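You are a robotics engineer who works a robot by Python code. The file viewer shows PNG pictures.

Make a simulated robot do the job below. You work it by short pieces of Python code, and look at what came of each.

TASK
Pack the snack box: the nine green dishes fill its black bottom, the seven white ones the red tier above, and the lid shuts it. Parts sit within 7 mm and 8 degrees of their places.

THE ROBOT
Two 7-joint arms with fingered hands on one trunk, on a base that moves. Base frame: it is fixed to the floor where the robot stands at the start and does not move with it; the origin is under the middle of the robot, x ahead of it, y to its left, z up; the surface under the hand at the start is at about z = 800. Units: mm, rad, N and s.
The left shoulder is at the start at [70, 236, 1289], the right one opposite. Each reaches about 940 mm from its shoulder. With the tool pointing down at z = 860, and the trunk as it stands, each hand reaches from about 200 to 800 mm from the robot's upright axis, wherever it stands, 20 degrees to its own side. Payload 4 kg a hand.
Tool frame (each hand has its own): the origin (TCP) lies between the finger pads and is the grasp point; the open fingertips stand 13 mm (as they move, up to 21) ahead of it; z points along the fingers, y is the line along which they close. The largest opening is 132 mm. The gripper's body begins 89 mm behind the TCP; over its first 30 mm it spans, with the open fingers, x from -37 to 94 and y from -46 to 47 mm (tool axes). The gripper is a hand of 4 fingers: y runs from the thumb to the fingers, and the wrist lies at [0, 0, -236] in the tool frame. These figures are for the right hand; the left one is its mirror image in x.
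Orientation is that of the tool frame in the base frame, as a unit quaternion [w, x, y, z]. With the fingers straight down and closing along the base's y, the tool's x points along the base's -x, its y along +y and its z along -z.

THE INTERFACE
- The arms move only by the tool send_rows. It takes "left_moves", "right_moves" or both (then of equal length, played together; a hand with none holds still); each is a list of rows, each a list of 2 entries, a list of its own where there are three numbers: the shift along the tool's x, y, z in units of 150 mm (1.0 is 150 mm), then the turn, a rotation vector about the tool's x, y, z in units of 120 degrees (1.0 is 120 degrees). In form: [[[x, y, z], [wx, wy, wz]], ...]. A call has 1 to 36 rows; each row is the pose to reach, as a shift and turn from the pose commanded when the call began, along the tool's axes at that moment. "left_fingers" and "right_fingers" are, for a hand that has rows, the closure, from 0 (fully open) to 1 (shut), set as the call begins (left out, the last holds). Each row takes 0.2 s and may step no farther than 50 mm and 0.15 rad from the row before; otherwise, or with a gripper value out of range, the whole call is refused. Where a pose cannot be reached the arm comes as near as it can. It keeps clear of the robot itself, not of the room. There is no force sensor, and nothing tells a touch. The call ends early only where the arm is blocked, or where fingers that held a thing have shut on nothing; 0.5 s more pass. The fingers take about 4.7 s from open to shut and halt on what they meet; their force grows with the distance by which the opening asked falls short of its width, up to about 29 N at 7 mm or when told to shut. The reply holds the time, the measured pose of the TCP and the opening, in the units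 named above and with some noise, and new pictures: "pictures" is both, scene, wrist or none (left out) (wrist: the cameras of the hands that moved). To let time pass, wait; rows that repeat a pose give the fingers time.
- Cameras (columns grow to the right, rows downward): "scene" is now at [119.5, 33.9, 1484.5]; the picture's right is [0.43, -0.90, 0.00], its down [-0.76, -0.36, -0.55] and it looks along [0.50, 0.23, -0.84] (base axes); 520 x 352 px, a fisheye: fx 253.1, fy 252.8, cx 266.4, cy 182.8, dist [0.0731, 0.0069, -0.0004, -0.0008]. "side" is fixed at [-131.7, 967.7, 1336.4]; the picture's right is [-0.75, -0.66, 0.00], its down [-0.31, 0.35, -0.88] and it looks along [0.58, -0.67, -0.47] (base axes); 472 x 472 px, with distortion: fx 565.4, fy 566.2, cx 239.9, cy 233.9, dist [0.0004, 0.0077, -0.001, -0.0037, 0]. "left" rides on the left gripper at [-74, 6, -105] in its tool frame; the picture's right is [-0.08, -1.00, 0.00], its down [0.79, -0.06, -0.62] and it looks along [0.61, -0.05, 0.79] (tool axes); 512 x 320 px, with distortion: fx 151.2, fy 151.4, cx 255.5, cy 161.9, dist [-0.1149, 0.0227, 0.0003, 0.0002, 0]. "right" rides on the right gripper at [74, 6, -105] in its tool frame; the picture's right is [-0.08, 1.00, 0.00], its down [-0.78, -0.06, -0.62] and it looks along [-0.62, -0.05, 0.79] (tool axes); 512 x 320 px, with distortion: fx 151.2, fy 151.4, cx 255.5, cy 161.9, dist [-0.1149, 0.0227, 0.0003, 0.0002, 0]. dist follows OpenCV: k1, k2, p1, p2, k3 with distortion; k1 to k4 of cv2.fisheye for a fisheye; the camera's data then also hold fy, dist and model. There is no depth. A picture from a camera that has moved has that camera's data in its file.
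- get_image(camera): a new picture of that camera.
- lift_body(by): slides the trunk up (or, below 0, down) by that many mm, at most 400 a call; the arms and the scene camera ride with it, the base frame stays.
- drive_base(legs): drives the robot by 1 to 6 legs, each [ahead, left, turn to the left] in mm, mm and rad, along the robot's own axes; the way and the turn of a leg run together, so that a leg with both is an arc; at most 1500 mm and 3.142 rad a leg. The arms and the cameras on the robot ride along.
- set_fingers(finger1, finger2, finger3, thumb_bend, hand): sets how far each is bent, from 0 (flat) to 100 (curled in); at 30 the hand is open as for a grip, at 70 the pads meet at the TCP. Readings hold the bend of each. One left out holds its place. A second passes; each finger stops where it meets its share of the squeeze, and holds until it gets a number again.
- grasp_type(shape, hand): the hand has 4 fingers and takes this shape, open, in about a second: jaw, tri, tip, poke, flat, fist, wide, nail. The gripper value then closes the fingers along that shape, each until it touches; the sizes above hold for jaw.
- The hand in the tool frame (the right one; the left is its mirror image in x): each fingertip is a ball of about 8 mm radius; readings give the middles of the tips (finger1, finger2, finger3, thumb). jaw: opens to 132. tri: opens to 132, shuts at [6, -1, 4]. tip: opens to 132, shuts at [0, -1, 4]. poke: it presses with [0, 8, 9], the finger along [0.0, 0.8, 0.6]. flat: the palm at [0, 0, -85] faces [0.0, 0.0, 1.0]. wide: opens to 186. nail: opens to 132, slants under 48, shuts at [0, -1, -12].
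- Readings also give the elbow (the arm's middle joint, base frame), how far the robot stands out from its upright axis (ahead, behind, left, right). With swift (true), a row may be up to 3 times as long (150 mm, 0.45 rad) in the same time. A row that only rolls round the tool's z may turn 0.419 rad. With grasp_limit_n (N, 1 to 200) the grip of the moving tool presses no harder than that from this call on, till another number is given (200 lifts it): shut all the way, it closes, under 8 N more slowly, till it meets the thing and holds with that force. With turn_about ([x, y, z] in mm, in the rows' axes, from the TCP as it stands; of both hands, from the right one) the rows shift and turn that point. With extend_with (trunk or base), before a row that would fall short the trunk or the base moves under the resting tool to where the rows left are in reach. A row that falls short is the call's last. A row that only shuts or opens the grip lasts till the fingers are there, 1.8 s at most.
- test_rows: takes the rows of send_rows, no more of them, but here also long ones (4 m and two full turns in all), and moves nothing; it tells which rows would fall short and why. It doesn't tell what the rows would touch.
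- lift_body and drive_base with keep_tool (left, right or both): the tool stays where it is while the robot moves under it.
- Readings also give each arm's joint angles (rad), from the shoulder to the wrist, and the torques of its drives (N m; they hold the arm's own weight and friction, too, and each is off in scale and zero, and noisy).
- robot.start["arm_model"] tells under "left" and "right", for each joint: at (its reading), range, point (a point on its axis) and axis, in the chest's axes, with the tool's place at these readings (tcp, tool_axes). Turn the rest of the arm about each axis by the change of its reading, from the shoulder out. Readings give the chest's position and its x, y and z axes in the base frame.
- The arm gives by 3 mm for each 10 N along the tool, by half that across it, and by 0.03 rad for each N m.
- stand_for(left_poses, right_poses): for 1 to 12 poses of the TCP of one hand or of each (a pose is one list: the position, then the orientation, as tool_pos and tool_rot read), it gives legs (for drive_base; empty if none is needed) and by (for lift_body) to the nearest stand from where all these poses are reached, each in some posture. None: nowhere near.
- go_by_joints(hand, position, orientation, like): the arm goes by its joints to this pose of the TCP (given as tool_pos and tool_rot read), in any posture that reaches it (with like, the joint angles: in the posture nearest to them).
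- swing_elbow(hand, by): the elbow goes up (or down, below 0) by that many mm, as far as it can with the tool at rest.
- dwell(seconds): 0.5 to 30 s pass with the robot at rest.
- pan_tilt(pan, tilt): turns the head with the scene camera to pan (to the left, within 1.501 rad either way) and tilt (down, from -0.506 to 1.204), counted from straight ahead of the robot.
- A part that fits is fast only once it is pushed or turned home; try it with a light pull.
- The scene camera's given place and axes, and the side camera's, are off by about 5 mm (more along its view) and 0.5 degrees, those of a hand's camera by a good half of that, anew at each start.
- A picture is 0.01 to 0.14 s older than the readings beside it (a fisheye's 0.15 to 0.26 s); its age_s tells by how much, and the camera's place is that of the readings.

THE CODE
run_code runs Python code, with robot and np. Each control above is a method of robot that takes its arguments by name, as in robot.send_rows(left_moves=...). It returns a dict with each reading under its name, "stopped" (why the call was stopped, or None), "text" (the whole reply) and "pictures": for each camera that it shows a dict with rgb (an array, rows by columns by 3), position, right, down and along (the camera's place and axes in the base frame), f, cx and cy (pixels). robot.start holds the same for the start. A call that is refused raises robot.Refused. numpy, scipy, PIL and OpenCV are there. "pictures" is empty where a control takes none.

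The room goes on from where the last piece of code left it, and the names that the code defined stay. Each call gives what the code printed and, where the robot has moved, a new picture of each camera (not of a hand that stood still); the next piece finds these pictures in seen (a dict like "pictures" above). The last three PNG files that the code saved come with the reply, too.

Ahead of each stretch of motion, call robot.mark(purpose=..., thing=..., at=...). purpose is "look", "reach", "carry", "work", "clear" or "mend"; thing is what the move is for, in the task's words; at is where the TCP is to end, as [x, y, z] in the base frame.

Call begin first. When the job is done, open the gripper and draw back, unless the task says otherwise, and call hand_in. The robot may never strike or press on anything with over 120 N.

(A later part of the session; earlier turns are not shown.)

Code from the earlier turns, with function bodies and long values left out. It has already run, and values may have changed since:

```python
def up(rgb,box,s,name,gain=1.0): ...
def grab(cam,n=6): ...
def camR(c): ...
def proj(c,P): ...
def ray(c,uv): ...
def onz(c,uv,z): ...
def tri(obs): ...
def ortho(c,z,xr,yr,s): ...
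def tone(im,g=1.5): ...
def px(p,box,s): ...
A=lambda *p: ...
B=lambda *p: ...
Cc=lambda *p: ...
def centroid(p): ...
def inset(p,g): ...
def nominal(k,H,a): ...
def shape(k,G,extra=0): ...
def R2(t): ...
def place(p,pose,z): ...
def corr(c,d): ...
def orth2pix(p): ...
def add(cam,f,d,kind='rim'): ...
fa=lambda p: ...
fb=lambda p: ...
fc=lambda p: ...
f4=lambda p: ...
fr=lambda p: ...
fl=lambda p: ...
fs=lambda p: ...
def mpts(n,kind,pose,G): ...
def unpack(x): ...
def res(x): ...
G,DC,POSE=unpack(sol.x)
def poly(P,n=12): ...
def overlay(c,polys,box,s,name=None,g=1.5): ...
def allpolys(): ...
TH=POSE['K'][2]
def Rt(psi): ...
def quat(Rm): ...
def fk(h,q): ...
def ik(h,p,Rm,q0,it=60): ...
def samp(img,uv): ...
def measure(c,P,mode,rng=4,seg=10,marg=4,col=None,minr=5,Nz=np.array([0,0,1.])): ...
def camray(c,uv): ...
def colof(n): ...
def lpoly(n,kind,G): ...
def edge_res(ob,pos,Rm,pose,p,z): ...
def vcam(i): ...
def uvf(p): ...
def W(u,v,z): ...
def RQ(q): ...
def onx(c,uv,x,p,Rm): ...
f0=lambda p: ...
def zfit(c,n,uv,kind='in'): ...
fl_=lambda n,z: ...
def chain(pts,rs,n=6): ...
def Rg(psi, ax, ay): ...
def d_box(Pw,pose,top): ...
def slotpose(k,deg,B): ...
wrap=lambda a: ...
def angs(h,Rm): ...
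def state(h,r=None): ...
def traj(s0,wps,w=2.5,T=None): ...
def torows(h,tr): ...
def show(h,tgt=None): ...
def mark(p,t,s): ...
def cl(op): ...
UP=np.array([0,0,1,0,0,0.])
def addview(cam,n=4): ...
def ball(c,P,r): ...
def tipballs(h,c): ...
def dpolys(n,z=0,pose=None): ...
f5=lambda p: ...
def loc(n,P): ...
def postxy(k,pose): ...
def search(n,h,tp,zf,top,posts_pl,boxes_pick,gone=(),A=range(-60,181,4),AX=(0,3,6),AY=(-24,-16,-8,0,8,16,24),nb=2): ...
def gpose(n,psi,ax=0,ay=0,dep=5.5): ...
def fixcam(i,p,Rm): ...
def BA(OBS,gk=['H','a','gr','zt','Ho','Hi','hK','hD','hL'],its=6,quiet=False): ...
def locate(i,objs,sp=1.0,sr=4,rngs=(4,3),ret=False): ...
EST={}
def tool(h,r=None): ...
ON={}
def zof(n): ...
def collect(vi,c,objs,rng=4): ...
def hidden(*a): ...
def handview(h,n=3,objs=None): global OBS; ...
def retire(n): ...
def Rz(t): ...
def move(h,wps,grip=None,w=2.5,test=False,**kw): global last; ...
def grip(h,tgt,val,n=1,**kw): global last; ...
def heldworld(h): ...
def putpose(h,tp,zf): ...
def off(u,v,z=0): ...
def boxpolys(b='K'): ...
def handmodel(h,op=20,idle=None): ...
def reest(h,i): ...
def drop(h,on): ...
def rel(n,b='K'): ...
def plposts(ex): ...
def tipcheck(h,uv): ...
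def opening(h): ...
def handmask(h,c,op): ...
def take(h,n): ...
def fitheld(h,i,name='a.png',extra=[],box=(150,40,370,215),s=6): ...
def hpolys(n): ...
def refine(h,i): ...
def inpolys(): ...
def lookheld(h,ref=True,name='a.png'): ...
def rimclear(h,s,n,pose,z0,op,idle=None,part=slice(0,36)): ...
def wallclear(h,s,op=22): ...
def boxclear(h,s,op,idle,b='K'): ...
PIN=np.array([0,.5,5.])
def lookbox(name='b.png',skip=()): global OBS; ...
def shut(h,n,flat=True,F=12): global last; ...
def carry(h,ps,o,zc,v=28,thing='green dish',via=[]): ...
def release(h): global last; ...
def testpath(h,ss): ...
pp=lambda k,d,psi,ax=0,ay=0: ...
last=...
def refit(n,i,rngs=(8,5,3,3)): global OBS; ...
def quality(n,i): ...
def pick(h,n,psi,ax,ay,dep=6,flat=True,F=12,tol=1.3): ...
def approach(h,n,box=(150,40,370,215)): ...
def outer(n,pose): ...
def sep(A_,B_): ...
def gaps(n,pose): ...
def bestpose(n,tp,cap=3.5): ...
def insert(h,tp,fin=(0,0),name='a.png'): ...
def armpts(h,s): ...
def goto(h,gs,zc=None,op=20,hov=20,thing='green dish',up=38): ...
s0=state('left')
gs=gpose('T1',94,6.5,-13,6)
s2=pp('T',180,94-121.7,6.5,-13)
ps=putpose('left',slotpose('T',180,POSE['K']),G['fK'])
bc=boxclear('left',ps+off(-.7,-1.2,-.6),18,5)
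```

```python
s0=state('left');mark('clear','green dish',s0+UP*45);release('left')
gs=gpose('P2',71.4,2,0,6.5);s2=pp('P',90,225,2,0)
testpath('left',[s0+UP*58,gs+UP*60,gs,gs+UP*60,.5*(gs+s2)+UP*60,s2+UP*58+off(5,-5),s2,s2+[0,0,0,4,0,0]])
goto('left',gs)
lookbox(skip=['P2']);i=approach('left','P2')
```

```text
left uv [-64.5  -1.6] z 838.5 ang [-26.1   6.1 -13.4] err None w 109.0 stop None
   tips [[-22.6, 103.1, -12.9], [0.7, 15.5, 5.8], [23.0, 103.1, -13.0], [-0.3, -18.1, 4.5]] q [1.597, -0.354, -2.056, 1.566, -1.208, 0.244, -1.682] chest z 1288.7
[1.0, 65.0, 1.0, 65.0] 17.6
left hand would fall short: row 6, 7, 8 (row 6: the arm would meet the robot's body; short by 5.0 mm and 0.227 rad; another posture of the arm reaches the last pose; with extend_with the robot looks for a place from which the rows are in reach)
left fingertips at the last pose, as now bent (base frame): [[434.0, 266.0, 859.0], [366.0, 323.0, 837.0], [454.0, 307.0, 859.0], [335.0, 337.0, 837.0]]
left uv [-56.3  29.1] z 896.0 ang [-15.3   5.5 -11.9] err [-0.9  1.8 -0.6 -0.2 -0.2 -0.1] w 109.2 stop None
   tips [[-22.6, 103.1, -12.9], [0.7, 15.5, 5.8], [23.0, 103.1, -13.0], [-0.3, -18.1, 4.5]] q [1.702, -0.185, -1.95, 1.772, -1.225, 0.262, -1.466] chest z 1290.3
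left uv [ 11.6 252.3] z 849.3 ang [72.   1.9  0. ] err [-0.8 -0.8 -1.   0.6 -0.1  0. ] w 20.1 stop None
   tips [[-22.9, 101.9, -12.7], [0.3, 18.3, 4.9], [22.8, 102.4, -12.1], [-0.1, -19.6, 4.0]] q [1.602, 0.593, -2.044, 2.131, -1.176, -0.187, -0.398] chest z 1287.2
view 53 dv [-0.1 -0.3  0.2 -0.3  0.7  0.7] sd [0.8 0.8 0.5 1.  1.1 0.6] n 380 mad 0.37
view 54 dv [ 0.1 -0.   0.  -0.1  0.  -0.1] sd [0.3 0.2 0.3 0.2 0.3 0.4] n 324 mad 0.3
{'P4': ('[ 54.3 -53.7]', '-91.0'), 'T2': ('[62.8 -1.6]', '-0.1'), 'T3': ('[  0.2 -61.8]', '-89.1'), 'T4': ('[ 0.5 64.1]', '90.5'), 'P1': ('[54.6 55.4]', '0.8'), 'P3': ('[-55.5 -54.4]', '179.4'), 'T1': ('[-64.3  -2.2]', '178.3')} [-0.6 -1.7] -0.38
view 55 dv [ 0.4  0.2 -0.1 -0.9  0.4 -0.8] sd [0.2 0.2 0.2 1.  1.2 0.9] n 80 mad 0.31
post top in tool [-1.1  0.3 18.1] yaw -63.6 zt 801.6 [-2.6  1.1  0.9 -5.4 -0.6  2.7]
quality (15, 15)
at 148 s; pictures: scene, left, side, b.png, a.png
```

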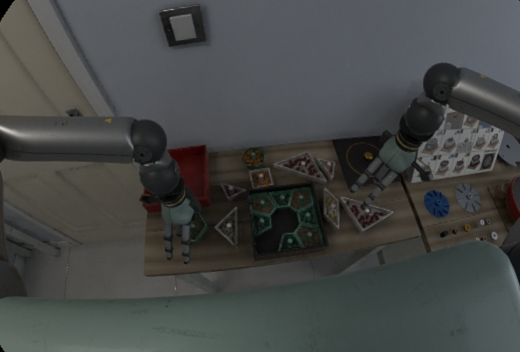

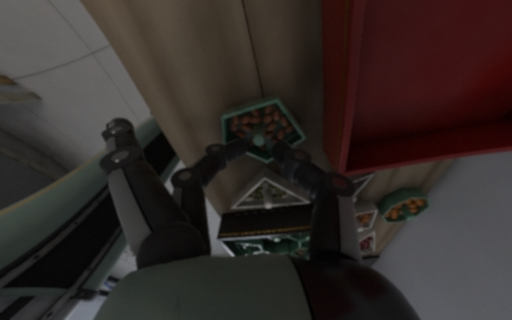

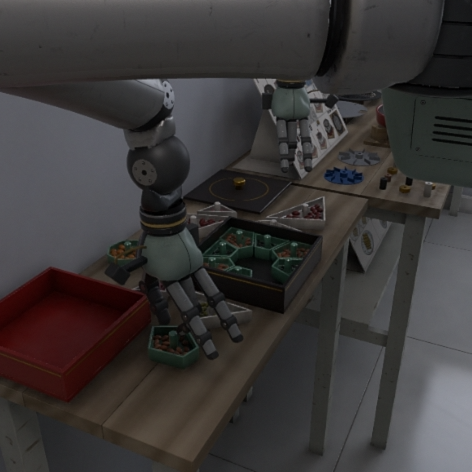

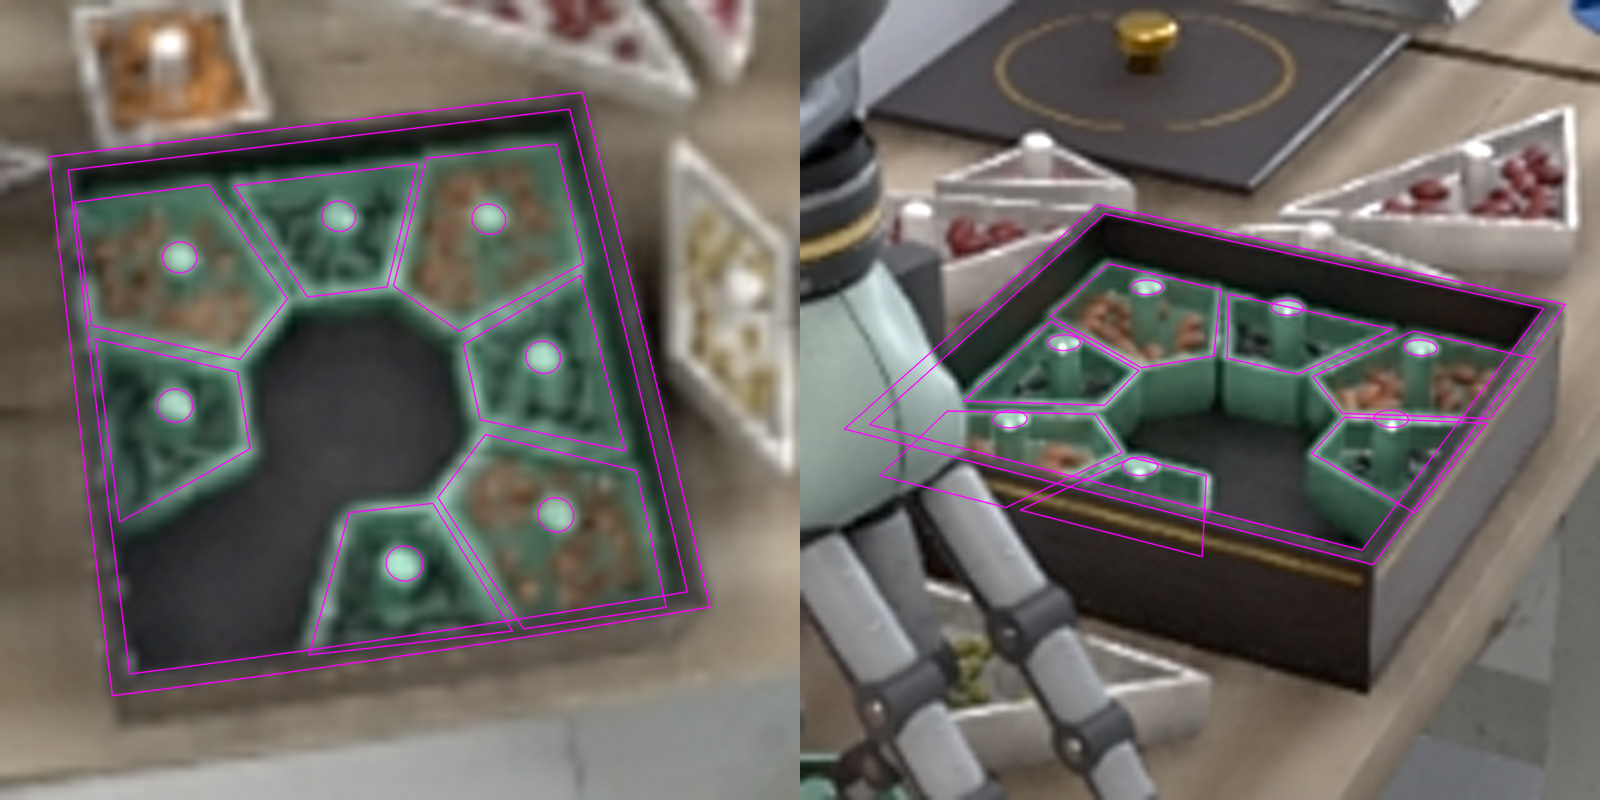

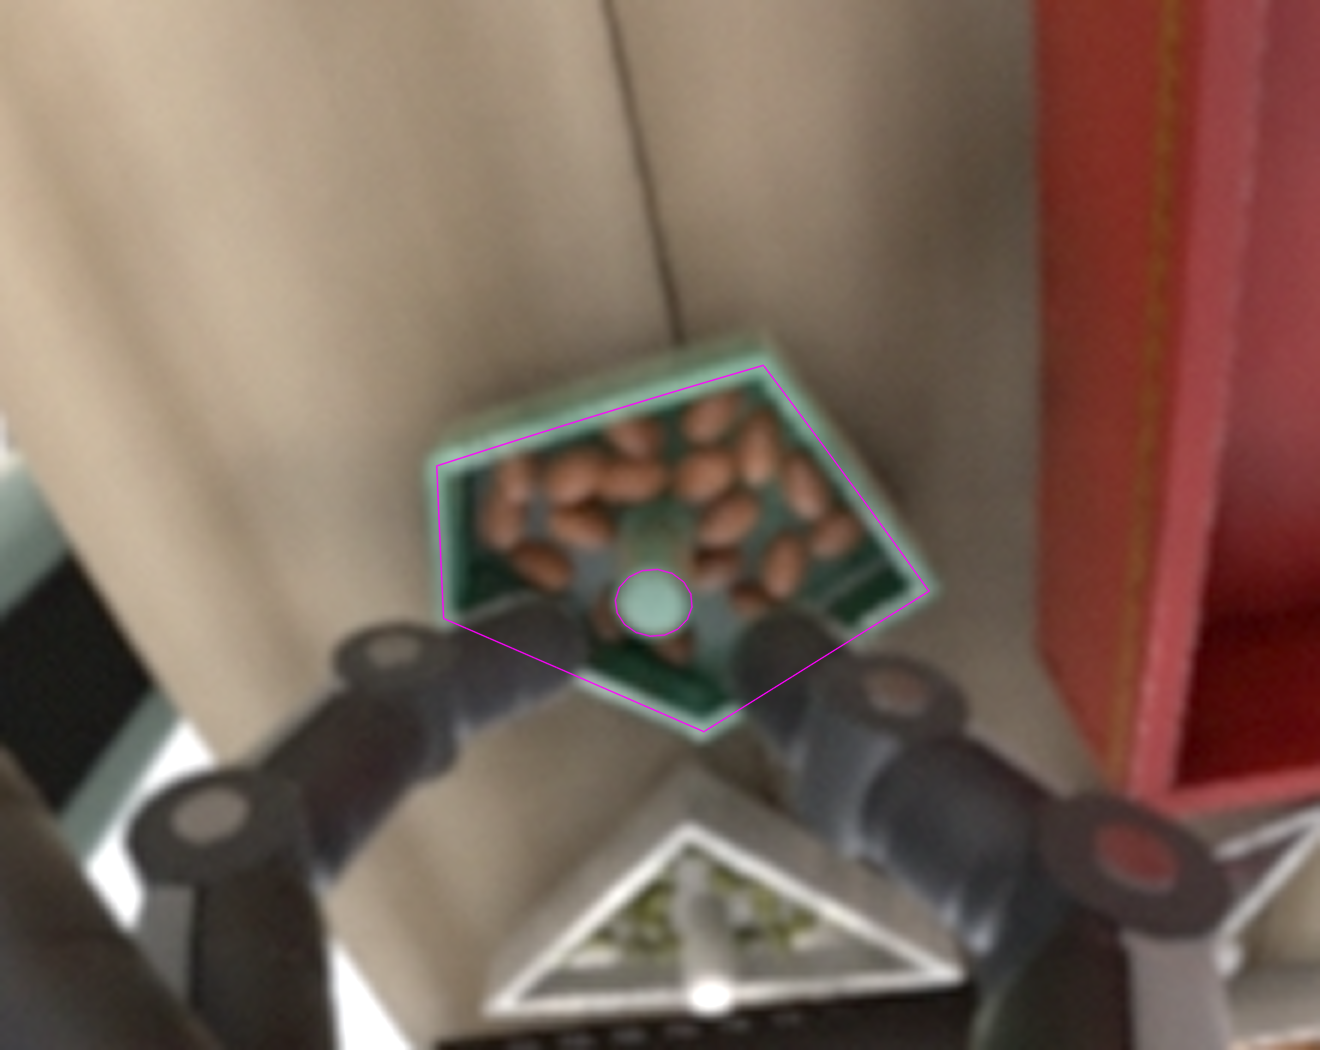

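```python
def tp_(h,ss): return robot.test_rows(**{h+'_moves':torows(h,ss)})['text'].split('\n')[0][:150]
for a,ax,ay in[(71.4,2,0),(64,2,0),(60,2,0),(71.4,2,8),(66,0,8),(71.4,0,14),(-18.6,7,-10),(161.4,7,-10),(161.4,7,10)]:
    g_=gpose('P2',a,ax,ay,6.5);s2=pp('P',90,a+153.3,ax,ay)
    print((a,ax,ay),boxclear('left',s2,18,4),boxclear('left',s2,12,26),tp_('left',[g_,g_+UP*60,.5*(g_+s2)+UP*60,s2+UP*58+off(5,-5),s2+UP*28,s2,s2+[0,0,0,3,0,0]]))
```

```text
(71.4, 2, 0) [39.   5.2 51.1] [36.8  7.  59.5] every row is in reach
(64, 2, 0) [37.4  3.3 45. ] [35.6  5.4 51.5] every row is in reach
(60, 2, 0) [36.5  2.2 42.4] [34.8  4.5 46.8] every row is in reach
(71.4, 2, 8) [38.9  3.6 49.9] [36.8  5.3 55.2] every row is in reach
(66, 0, 8) [37.8  3.1 47.4] [35.9  5.1 56.9] every row is in reach
(71.4, 0, 14) [38.9  3.  48.9] [36.8  4.8 51.2] every row is in reach
(-18.6, 7, -10) [ 3.3  0.2 11.9] [ 5.   1.8 -5.6] every row is in reach
(161.4, 7, -10) [6.9 4.9 4. ] [ 8.8  6.7 -8.3] left hand would fall short: row 3 (row 3: joint 5, 7 at its end (1 is at the shoulder); short by 8.0 mm and 0.087 rad; another posture of the arm reac
(161.4, 7, 10) [ 3.6 -0.  11.8] [ 5.3  1.5 -5.6] every row is in reach
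at 148 s; pictures: scene, side
```

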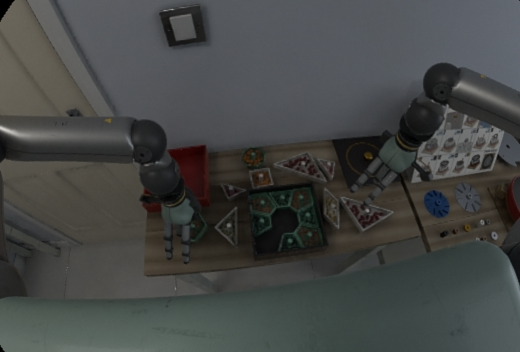

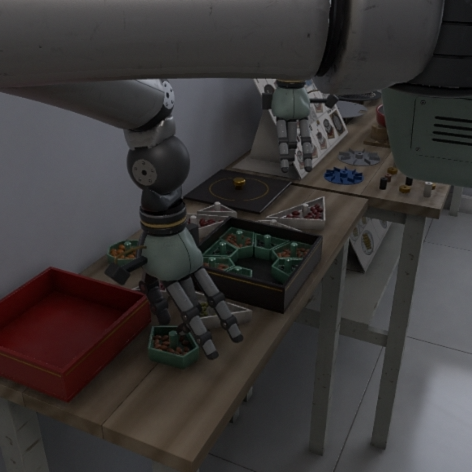

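```python
pick('left','P2',70.5,2,0,dep=6.3,flat=False)
ps=putpose('left',slotpose('P',90,POSE['K']),G['fK']);print(ps,boxclear('left',ps,18,26))
carry('left',ps,off(5,-5,29),58)
i=lookheld('left');bestpose('P2',slotpose('P',90,POSE['K']))
```

```text
left uv [ 11.6 252.3] z 829.2 ang [70.5  2.   0.3] err [-0.8 -0.6 -1.1 -0.   0.   0.3] w 20.1 stop None
   tips [[-22.9, 101.9, -12.7], [0.3, 18.3, 4.9], [22.8, 102.4, -12.1], [-0.1, -19.6, 4.0]] q [1.562, 0.581, -2.063, 2.093, -1.154, -0.216, -0.449] chest z 1287.2
view 56 dv [-0.4 -0.1 -0.2 -1.7  0.1  0.4] sd [0.2 0.2 0.2 1.1 1.2 1. ] n 67 mad 0.24
off in tool [ 0.1  0.4 -0.1] (12, 12)
pinch point in tool [-0.1  0.1  4.8]
left uv [ 11.6 252.3] z 829.1 ang [70.5  2.   0.3] err None w 8.6 stop None
   tips [[-22.7, 92.2, -3.5], [0.5, 11.7, 5.7], [23.7, 91.4, -4.4], [-0.4, -12.1, 3.7]] q [1.562, 0.581, -2.063, 2.093, -1.152, -0.218, -0.449] chest z 1287.2
[3.52919194e+02 3.29325935e+02 8.37342074e+02 2.23705823e+02
 2.03845080e+00 3.37784398e-01] [39.4  5.2 59.2]
left uv [-50.7  47.9] z 868.4 ang [223.3   2.2   0.5] err [-1.6 -0.2  2.1 -0.5  0.2  0.1] w 8.6 stop None
   tips [[-22.6, 77.7, 4.2], [0.5, 11.7, 5.7], [23.3, 77.3, 3.6], [-0.4, -12.1, 3.7]] q [1.611, -0.019, -1.951, 2.028, -1.189, -0.166, 2.768] chest z 1288.6
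view 57 dv [-0.5  0.3 -0.  -0.4 -0.6 -0.2] sd [0.2 0.3 0.1 1.  0.8 0.9] n 127 mad 0.37
zt 801.6 floor 7.0 {'P4': ('[ 54.4 -53.7]', '-90.9'), 'T2': ('[62.8 -1.7]', '-0.1'), 'T3': ('[  0.2 -61.8]', '-89.3'), 'T4': ('[ 0.4 64. ]', '90.5'), 'P1': ('[54.6 55.3]', '0.8'), 'P3': ('[-55.5 -54.6]', '179.4'), 'T1': ('[-64.7  -2.1]', '177.4')}
held P2 dx [-0.2  0.6  0.4  0.1 -0.1  0.2  0. ] sd [0.2 0.2 0.5 1.1 0.6 0.5 0.2] n 38 mad 0.25 | in box [-49.9  48.3] bottom 38.1 yaw 89.3 tilt [0.1 0.3]
best shift [ 0.8 -1.1] 0.0 {'-u': 1.9, '+v': 2.2, 'T4': 1.8, 'T1': 1.9}
at 157 s; pictures: scene, left, side, c.png, a.png
```

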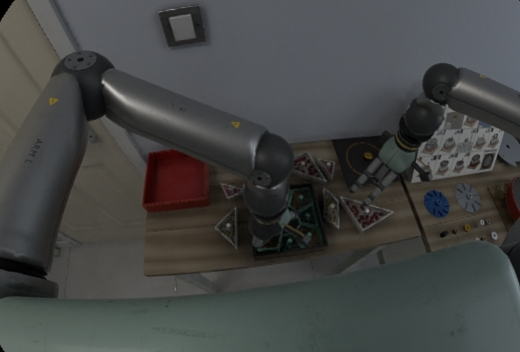

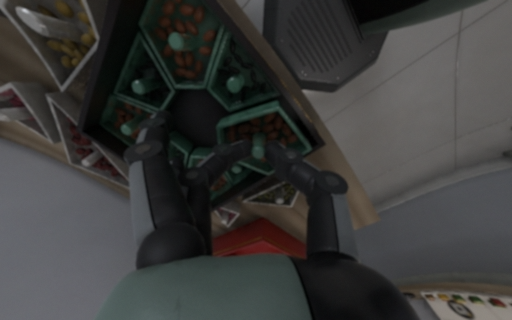

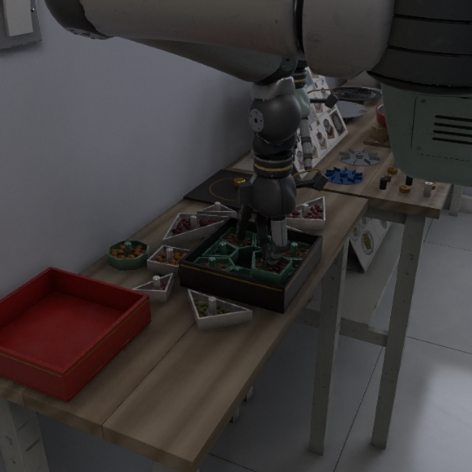

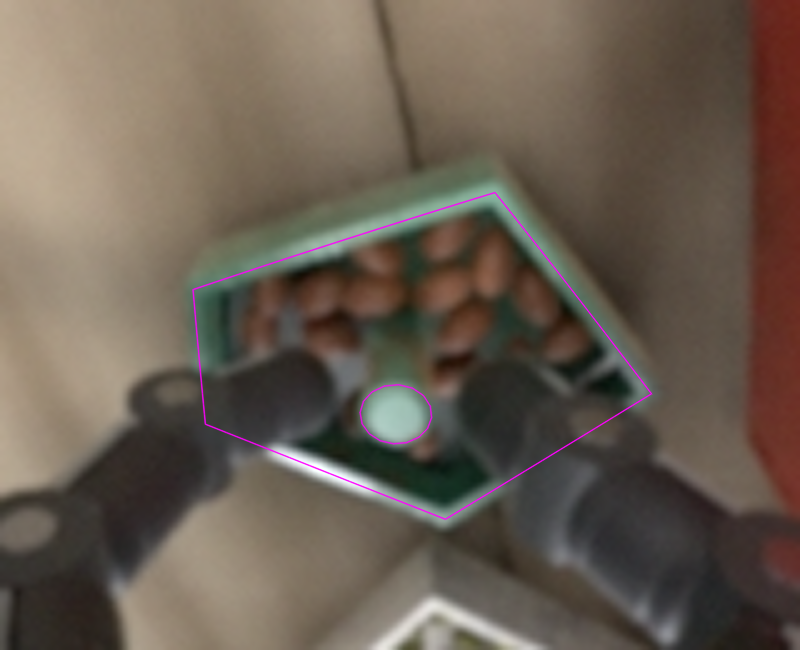

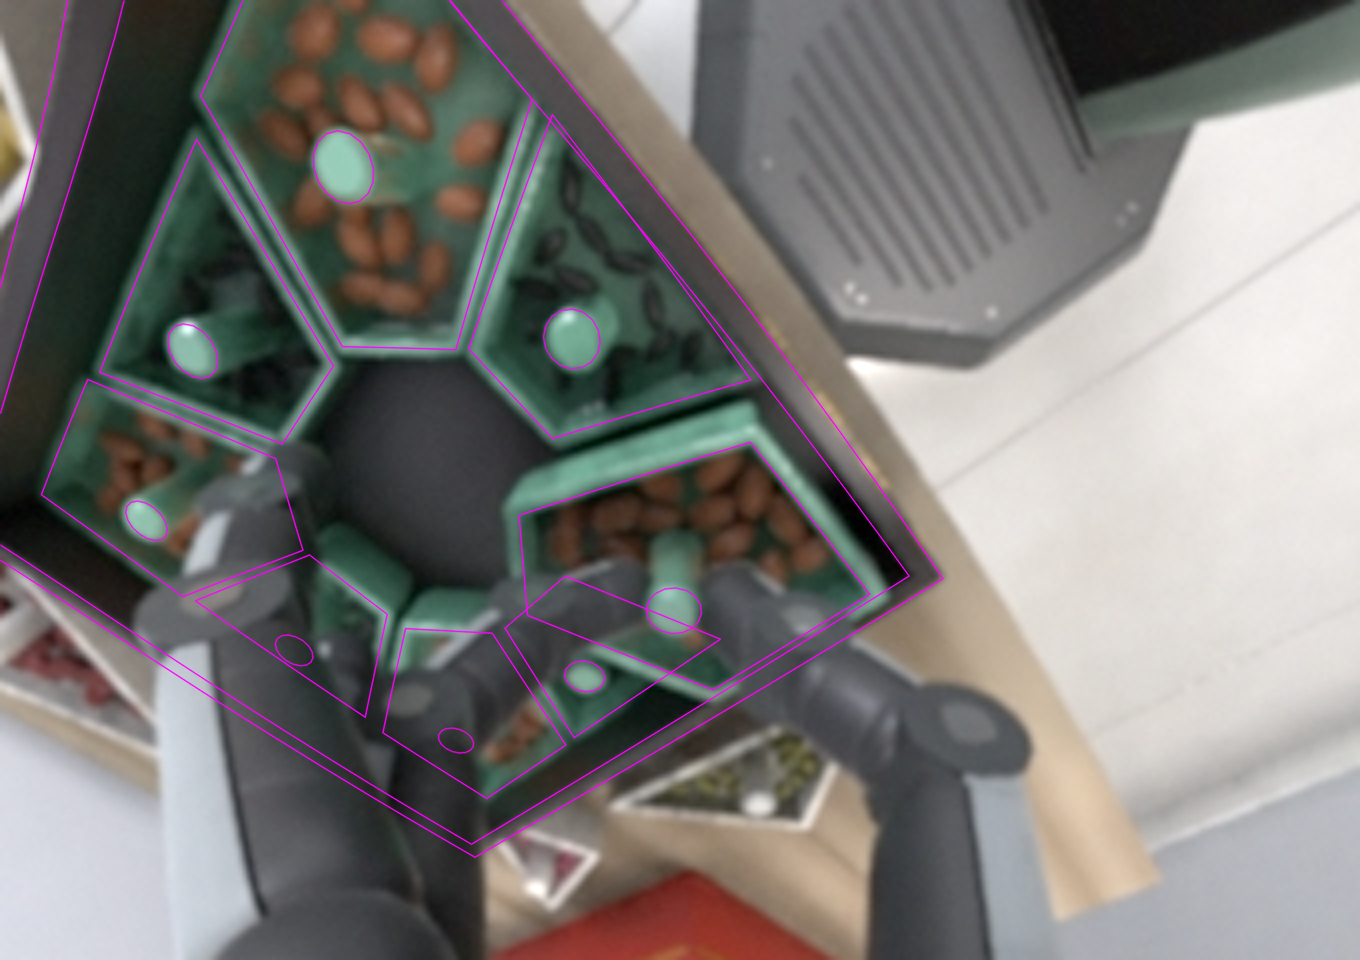

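```python
i=insert('left',slotpose('P',90,POSE['K']),(-.3,.3))
def dishclear(h,s,op,idle,ns):
    o=[]
    for n in ns:
        m=handmodel(h,op,idle)[:72];Pw=s[:3]+(m[:,:3]-PIN)@Rg(*s[3:]).T;q=postxy(n[0],POSE[n])
        dp=(np.hypot(np.maximum(np.linalg.norm(Pw[:,:2]-q,axis=1)-6,0),np.maximum(Pw[:,2]-zof(n)-35,0))-m[:,3]).min()
        o.append(min(dp,rimclear(h,s,n,POSE[n],zof(n),op,idle,slice(0,72))))
    return round(float(min(o+[99])),1)
print(wrap(np.degrees(POSE['O'][2]-POSE['K'][2])))
for a,ax,ay in[(0,6,10),(10,6,10),(20,6,10),(30,6,10),(30,4,10),(-10,6,10)]:
    g_=gpose('O',a,ax,ay,6);s2=np.r_[POSE['K'][:2],G['zt']+36,a+14.5,ax,ay];ins=[n for n in ON]
    print((a,ax,ay),round(wallclear('right',g_),1),[dishclear('right',g_,18,b,['Q','S1']) for b in(2,26)],[(boxclear('right',s2,18,b)[2],dishclear('right',s2,18,b,ins)) for b in(4,15,27)])
```

```text
best shift [ 0.8 -1.1] 0.0 {'-u': 1.9, '+v': 2.2, 'T4': 1.8, 'T1': 1.9}
left uv [-55.2  54.3] z 837.0 ang [224.1   2.3   0.6] err [-0.6  0.5 -0.1  0.2  0.   0.2] w 8.6 stop None
   tips [[-22.6, 77.7, 4.2], [0.5, 11.7, 5.7], [23.3, 77.3, 3.6], [-0.4, -12.1, 3.7]] q [1.545, -0.012, -2.007, 2.002, -1.155, -0.237, 2.745] chest z 1288.7
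view 58 dv [ 0.2  0.1 -0.4  0.4 -0.5 -0.5] sd [0.2 0.2 0.1 1.  0.9 0.9] n 110 mad 0.45
held P2 dx [-0.2  0.5  0.5  1.2  0.2 -0.3 -0. ] sd [0.3 0.3 0.6 1.8 0.8 0.7 0.2] n 29 mad 0.29 | in box [-55.2  55.1] bottom 6.5 yaw 90.7 tilt [ 0.8 -0.6]
76.1802924181427
(0, 6, 10) 26.6 [40.7, 40.7] [(np.float64(-0.6), 9.3), (np.float64(-0.0), 9.3), (np.float64(3.4), 3.5)]
(10, 6, 10) 24.2 [42.9, 42.9] [(np.float64(6.6), 10.1), (np.float64(0.4), 10.1), (np.float64(4.2), 6.3)]
(20, 6, 10) 22.4 [35.2, 37.8] [(np.float64(6.6), 10.9), (np.float64(2.7), 10.9), (np.float64(7.4), 10.9)]
(30, 6, 10) 21.0 [29.8, 29.6] [(np.float64(-0.1), 10.5), (np.float64(3.7), 10.5), (np.float64(12.0), 8.4)]
(30, 4, 10) 23.4 [27.0, 28.7] [(np.float64(-3.1), 11.1), (np.float64(3.4), 11.1), (np.float64(11.9), 6.5)]
(-10, 6, 10) 12.7 [36.6, 36.6] [(np.float64(-1.3), 8.9), (np.float64(-2.5), 8.9), (np.float64(5.0), 4.6)]
at 160 s; pictures: scene, left, side, a.png
```

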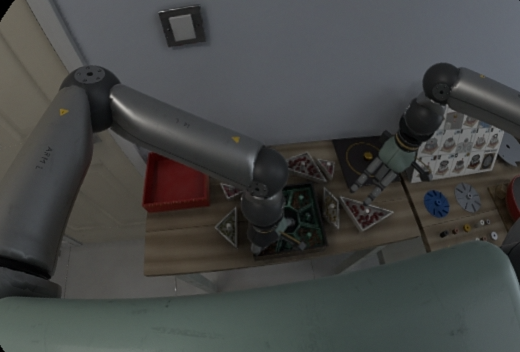

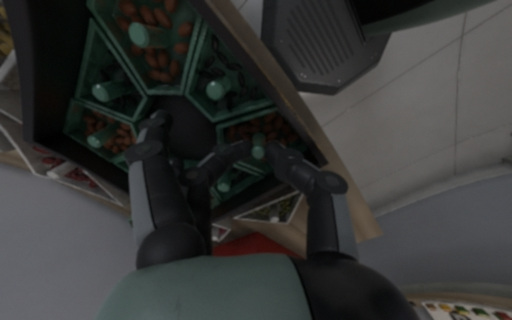

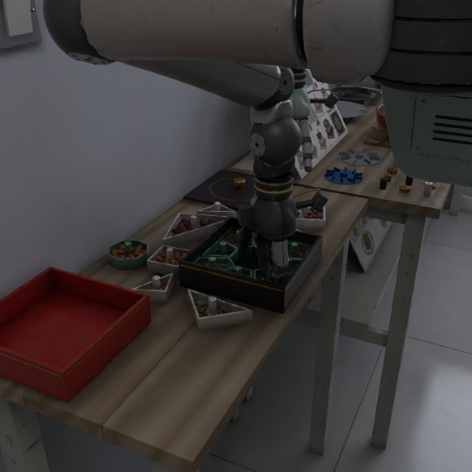

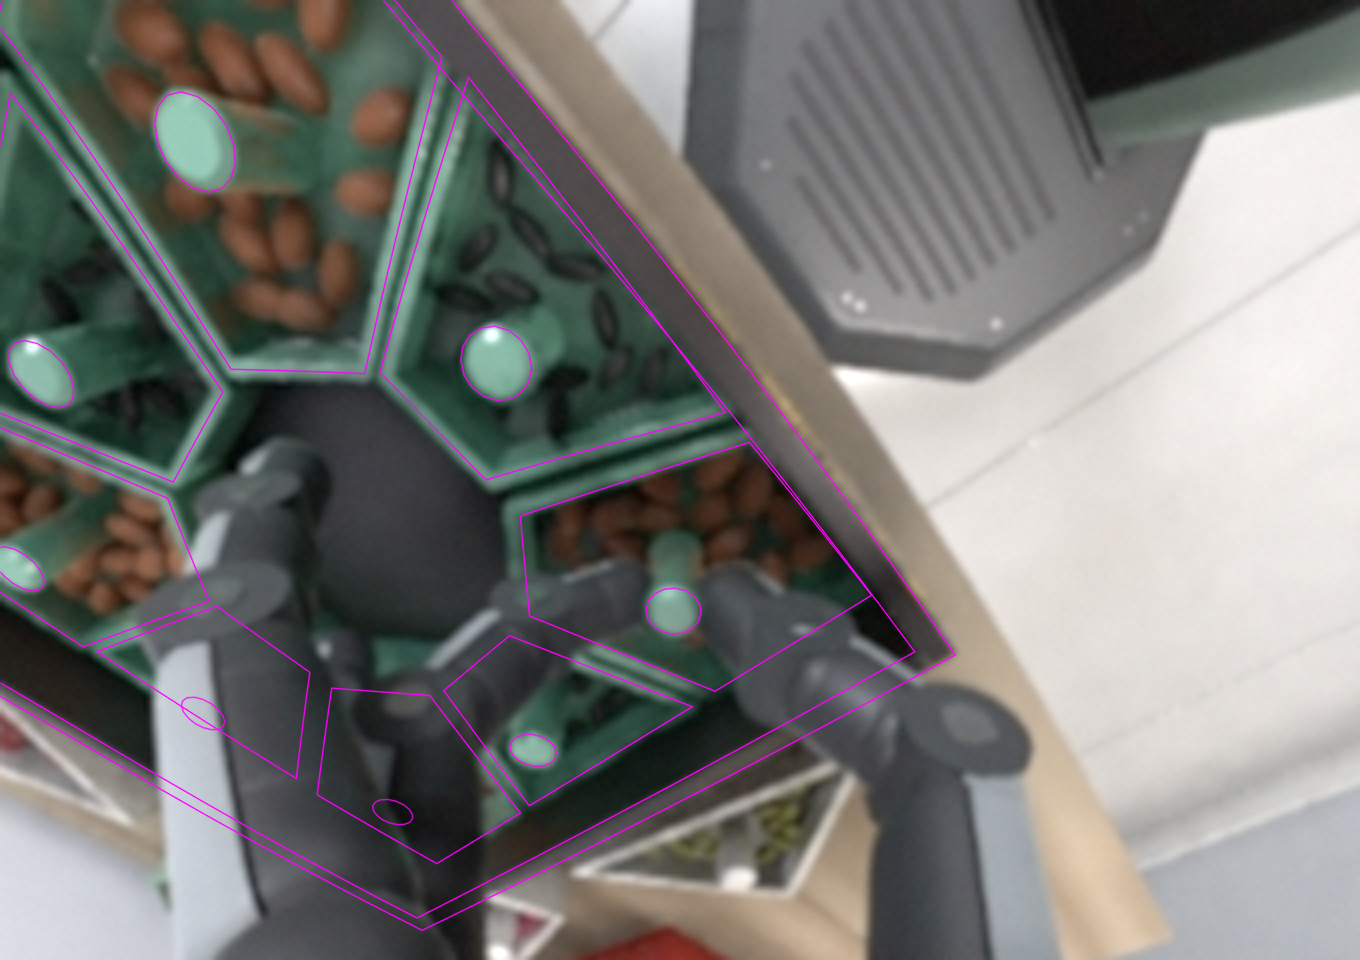

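```python
def send2(trl,trr,gl=None,gr=None,test=False,**kw):
    global last
    n=max(len(trl),len(trr));pad=lambda t:np.vstack([t,np.repeat(t[-1:],n-len(t),0)])
    a=dict(left_moves=torows('left',pad(trl)),right_moves=torows('right',pad(trr)));tx=robot.test_rows(**a)['text']
    if test or not tx.startswith('every row is in reach'):
        print(n,tx)
        if test: return
        raise RuntimeError('not in reach')
    if gl is not None: a['left_fingers']=float(gl)
    if gr is not None: a['right_fingers']=float(gr)
    last=robot.send_rows(**a,**kw);EST.clear();show('left',trl[-1]);show('right',trr[-1])
    if last['stopped']: raise RuntimeError(last['text'])
def tiergrip(h,pose,z0,dep=16):
    sg=1 if h=='left' else -1
    return np.r_[pose[:2]+R2(pose[2])@[sg*8,sg*93.1],z0+G['hD']-dep,np.degrees(pose[2]-TH)+(180 if h=='left' else 0),0,0]
s0=state('left');mark('clear','green dish',s0+UP*45);release('left')
gl=tiergrip('left',POSE['D'],G['zt']);gs=gpose('O',20,7,10,6);EST.pop('right',None);sr=state('right')
trl=traj(s0,[(s0+UP*38,13),(s0+off(15,25,62),22),(gl+off(-20,-10,70),34)])
trr=traj(sr,[(sr+off(25,10,0),5),(gs+off(-20,-30,62),30),(gs+UP*20,16)])
mark('reach','green dish',gs);send2(trl,trr,gr=cl(20))
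lookbox(skip=['O','D']);i=approach('right','O')
```

```text
left uv [-54.8  54.5] z 836.9 ang [224.1   2.3   0.6] err None w 17.2 stop None
   tips [[-22.5, 96.1, -5.5], [0.7, 15.8, 5.0], [22.5, 96.2, -6.6], [-0.8, -17.6, 3.6]] q [1.543, -0.012, -2.007, 2.002, -1.154, -0.239, 2.744] chest z 1288.6
[7.0, 65.0, 7.0, 65.0] 17.400000000000006
left uv [167.2 386.5] z 906.9 ang [ 1.799e+02  0.000e+00 -1.000e-01] err [ 0.1  1.3 -1.6  0.2  0.  -0.1] w 18.3 stop None
   tips [[-22.4, 102.1, -12.2], [-0.7, 17.1, 4.9], [22.6, 102.2, -12.2], [-0.8, -17.6, 3.6]] q [1.845, 0.756, -2.185, 1.726, -1.121, 0.127, 0.937] chest z 1288.3
right uv [226.8  60.2] z 850.0 ang [20.2  6.8  9.8] err [-0.1  1.2 -0.6  0.2 -0.2 -0.2] w 21.5 stop None
   tips [[22.7, 102.8, -12.1], [-0.3, 18.0, 4.9], [-22.8, 102.2, -12.0], [-0.6, -20.4, 4.4]] q [1.484, 0.33, -1.843, 1.405, -1.051, -0.061, 0.73] chest z 1288.3
view 59 dv [ 0.5 -0.1 -0.1 -0.1 -0.5  0.5] sd [0.8 0.8 0.5 1.  1.  0.6] n 380 mad 0.37
view 60 dv [ 0.1  0.  -0.  -0.   0.  -0.2] sd [0.3 0.2 0.3 0.2 0.3 0.5] n 367 mad 0.27
{'P4': ('[ 54.5 -53.6]', '-90.9'), 'T2': ('[62.8 -1.8]', '-0.1'), 'T3': ('[  0.2 -61.8]', '-89.2'), 'T4': ('[ 0.4 64. ]', '90.5'), 'P1': ('[54.6 55.4]', '0.9'), 'P3': ('[-55.5 -54.7]', '179.4'), 'T1': ('[-64.9  -1.7]', '177.1'), 'P2': ('[-55.   55.1]', '89.0')} [-0.7 -1.6] -0.39
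view 61 dv [ 0.  -1.1  0.7 -0.5 -0.3 -0.7] sd [0.2 0.2 0.2 1.4 1.2 0.9] n 62 mad 0.29
post top in tool [ 2.5 -1.7 18.1] yaw 75.6 zt 801.5 [-1.5  0.6  2.7 -4.4  1.8  0.4]
quality (15, 15)
at 167 s; pictures: scene, right, left, side, b.png, a.png
```

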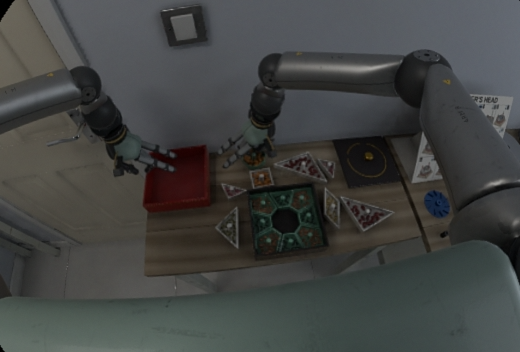

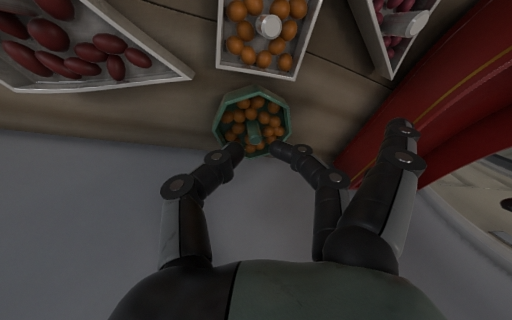

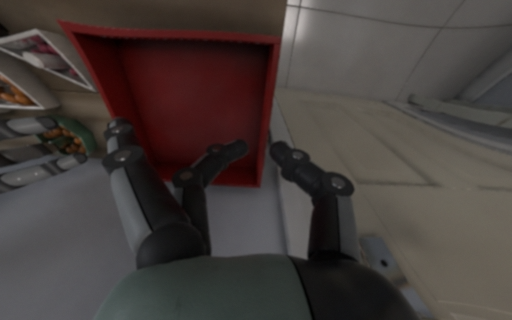

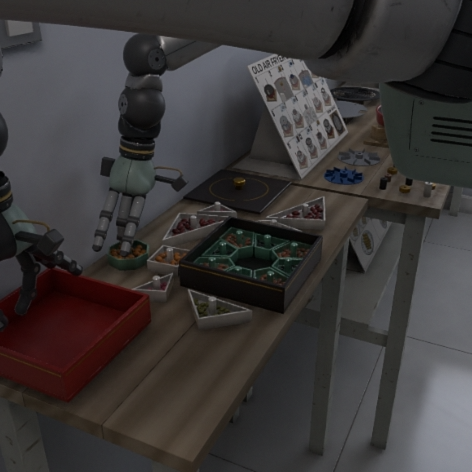

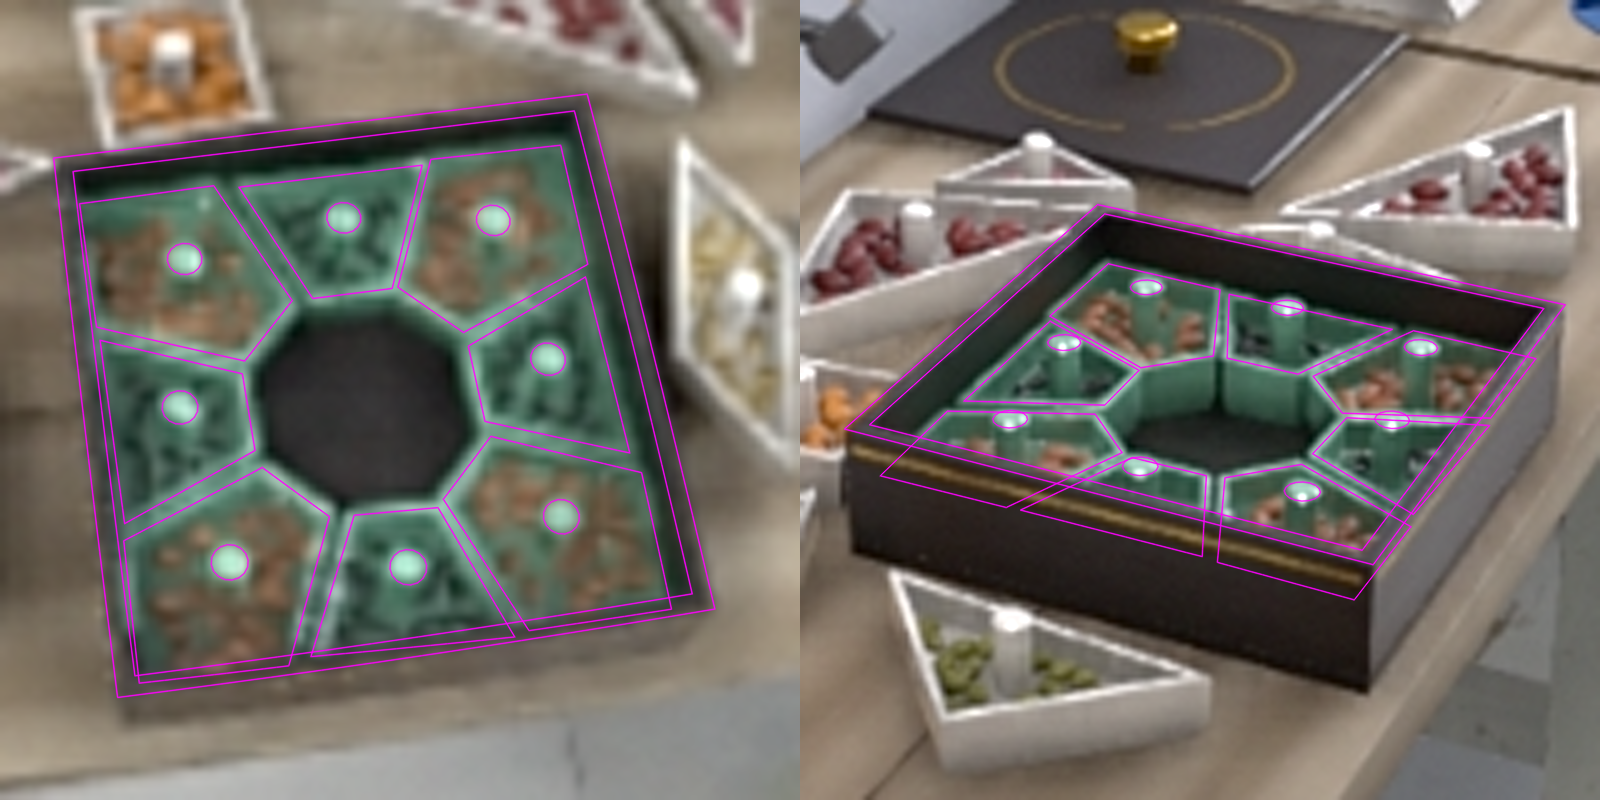

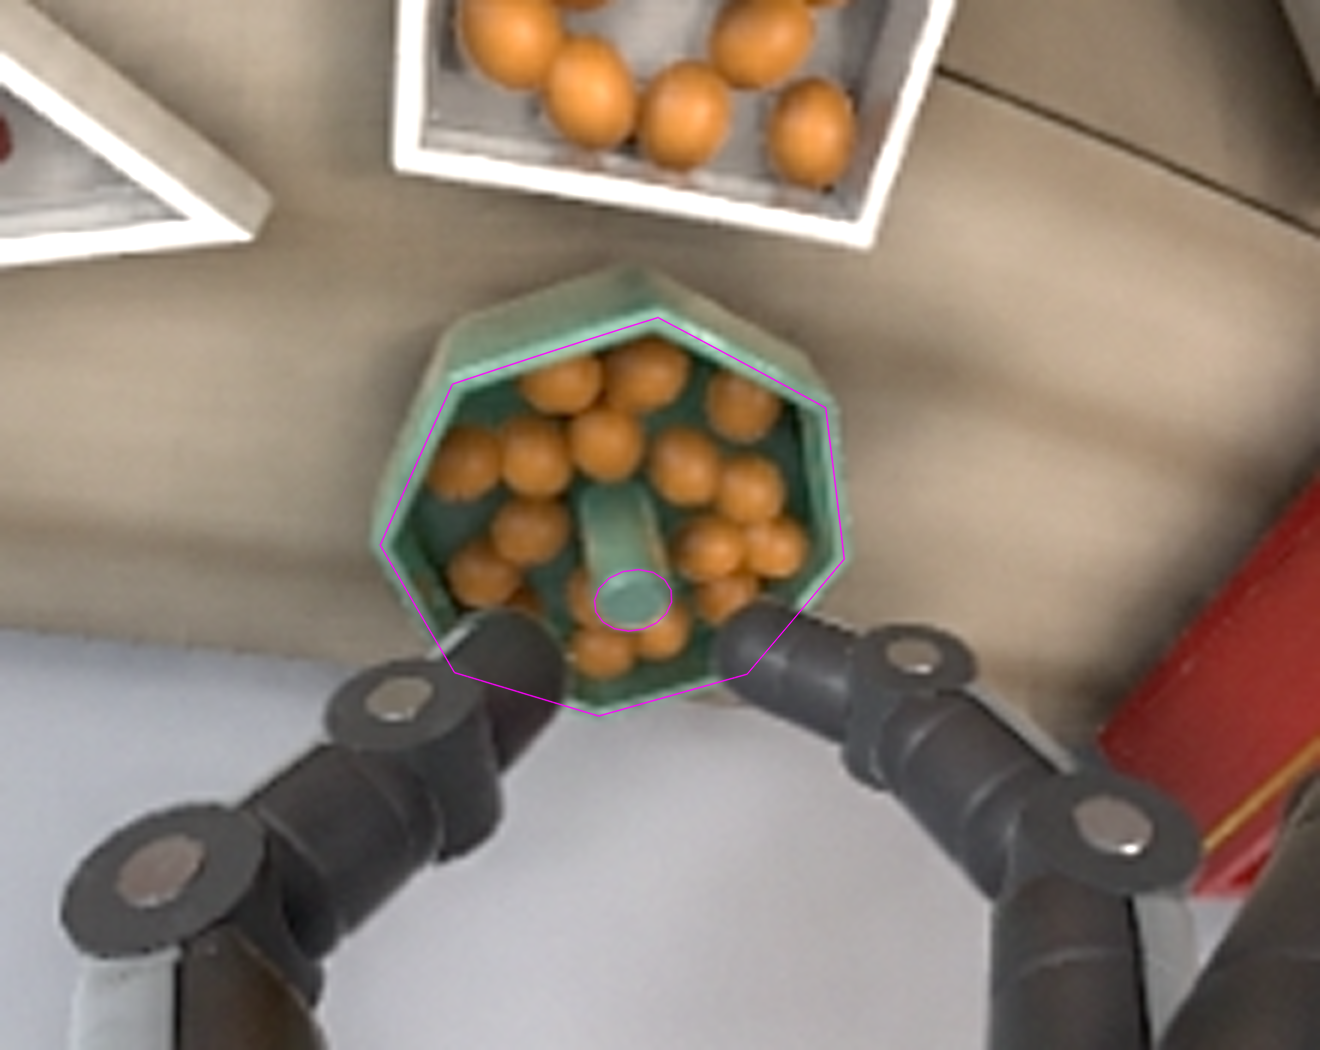

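```python
pick('right','O',20,7,10,dep=6.3,flat=False)
tp=slotpose('O',90,POSE['K']);b=bestpose('O',tp)
ps=putpose('right',b,G['fK']);print(ps,boxclear('right',ps,18,26))
carry('right',ps,off(0,0,30),58)
i=lookheld('right');b=bestpose('O',tp);print(last['right_bend'])
```

```text
right uv [226.2  58.5] z 830.4 ang [19.8  7.2 10. ] err [-0.2 -0.6  0.2 -0.2  0.2  0. ] w 21.5 stop None
   tips [[22.7, 102.8, -12.1], [-0.3, 18.0, 4.9], [-22.8, 102.2, -12.0], [-0.6, -20.4, 4.4]] q [1.449, 0.326, -1.852, 1.379, -1.018, -0.075, 0.712] chest z 1288.3
view 62 dv [ 0.6 -0.3  0.4 -0.3 -0.4 -0.1] sd [0.2 0.2 0.2 1.4 1.2 0.9] n 53 mad 0.27
off in tool [0.1 0.2 0. ] (9, 13)
pinch point in tool [-0.2  0.3  4.7]
right uv [226.3  58.3] z 830.0 ang [19.8  7.2 10. ] err None w 8.9 stop None
   tips [[22.4, 94.5, -5.4], [-0.7, 11.9, 4.6], [-22.6, 94.0, -5.4], [0.9, -12.3, 2.8]] q [1.449, 0.326, -1.852, 1.379, -1.018, -0.075, 0.712] chest z 1288.3
best shift [-0.7  1.2] 0.5 {'P4': 2.8, 'T2': 1.4, 'T3': 0.9, 'T4': 0.9, 'P1': 2.7, 'P3': 3.3, 'T1': 1.5, 'P2': 1.6}
[417.88140861 292.56094736 837.16426016  34.31159998   7.17913306
  10.0167934 ] [55.2 38.6  5.8]
right uv [-1.9 -0.5] z 867.5 ang [34.1  6.9 10. ] err [-0.2 -0.2  0.3 -0.2 -0.3  0. ] w 8.8 stop None
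   tips [[22.8, 77.7, 3.4], [-0.7, 11.9, 4.6], [-22.9, 77.2, 3.4], [0.9, -12.3, 2.8]] q [1.475, 0.702, -1.885, 2.279, -1.114, -0.37, 0.899] chest z 1288.3
view 63 dv [-0.3 -0.2 -0.4 -2.1  0.6  0.7] sd [0.1 0.2 0.1 0.8 0.6 0.6] n 199 mad 0.43
zt 801.5 floor 7.0 {'P4': ('[ 54.5 -53.6]', '-90.9'), 'T2': ('[62.8 -1.8]', '-0.1'), 'T3': ('[  0.2 -61.8]', '-89.3'), 'T4': ('[ 0.4 64. ]', '90.5'), 'P1': ('[54.6 55.4]', '0.9'), 'P3': ('[-55.5 -54.6]', '179.4'), 'T1': ('[-64.9  -1.3]', '177.6'), 'P2': ('[-54.9  54.9]', '89.3')}
held O dx [ 0.3  0.4  0.3 -0.4  0.6 -1.5  0.1] sd [0.2 0.1 0.4 0.8 0.4 0.8 0.3] n 34 mad 0.25 | in box [-1.6  1.3] bottom 36.9 yaw 91.9 tilt [0.2 0.4]
best shift [-0.7  1.1] 0.5 {'P4': 2.8, 'T2': 1.4, 'T3': 0.9, 'T4': 0.9, 'P1': 2.7, 'P3': 3.3, 'T1': 1.6, 'P2': 1.4}
[27.0, 68.0, 27.0, 68.0]
at 173 s; pictures: scene, right, side, c.png, a.png
```

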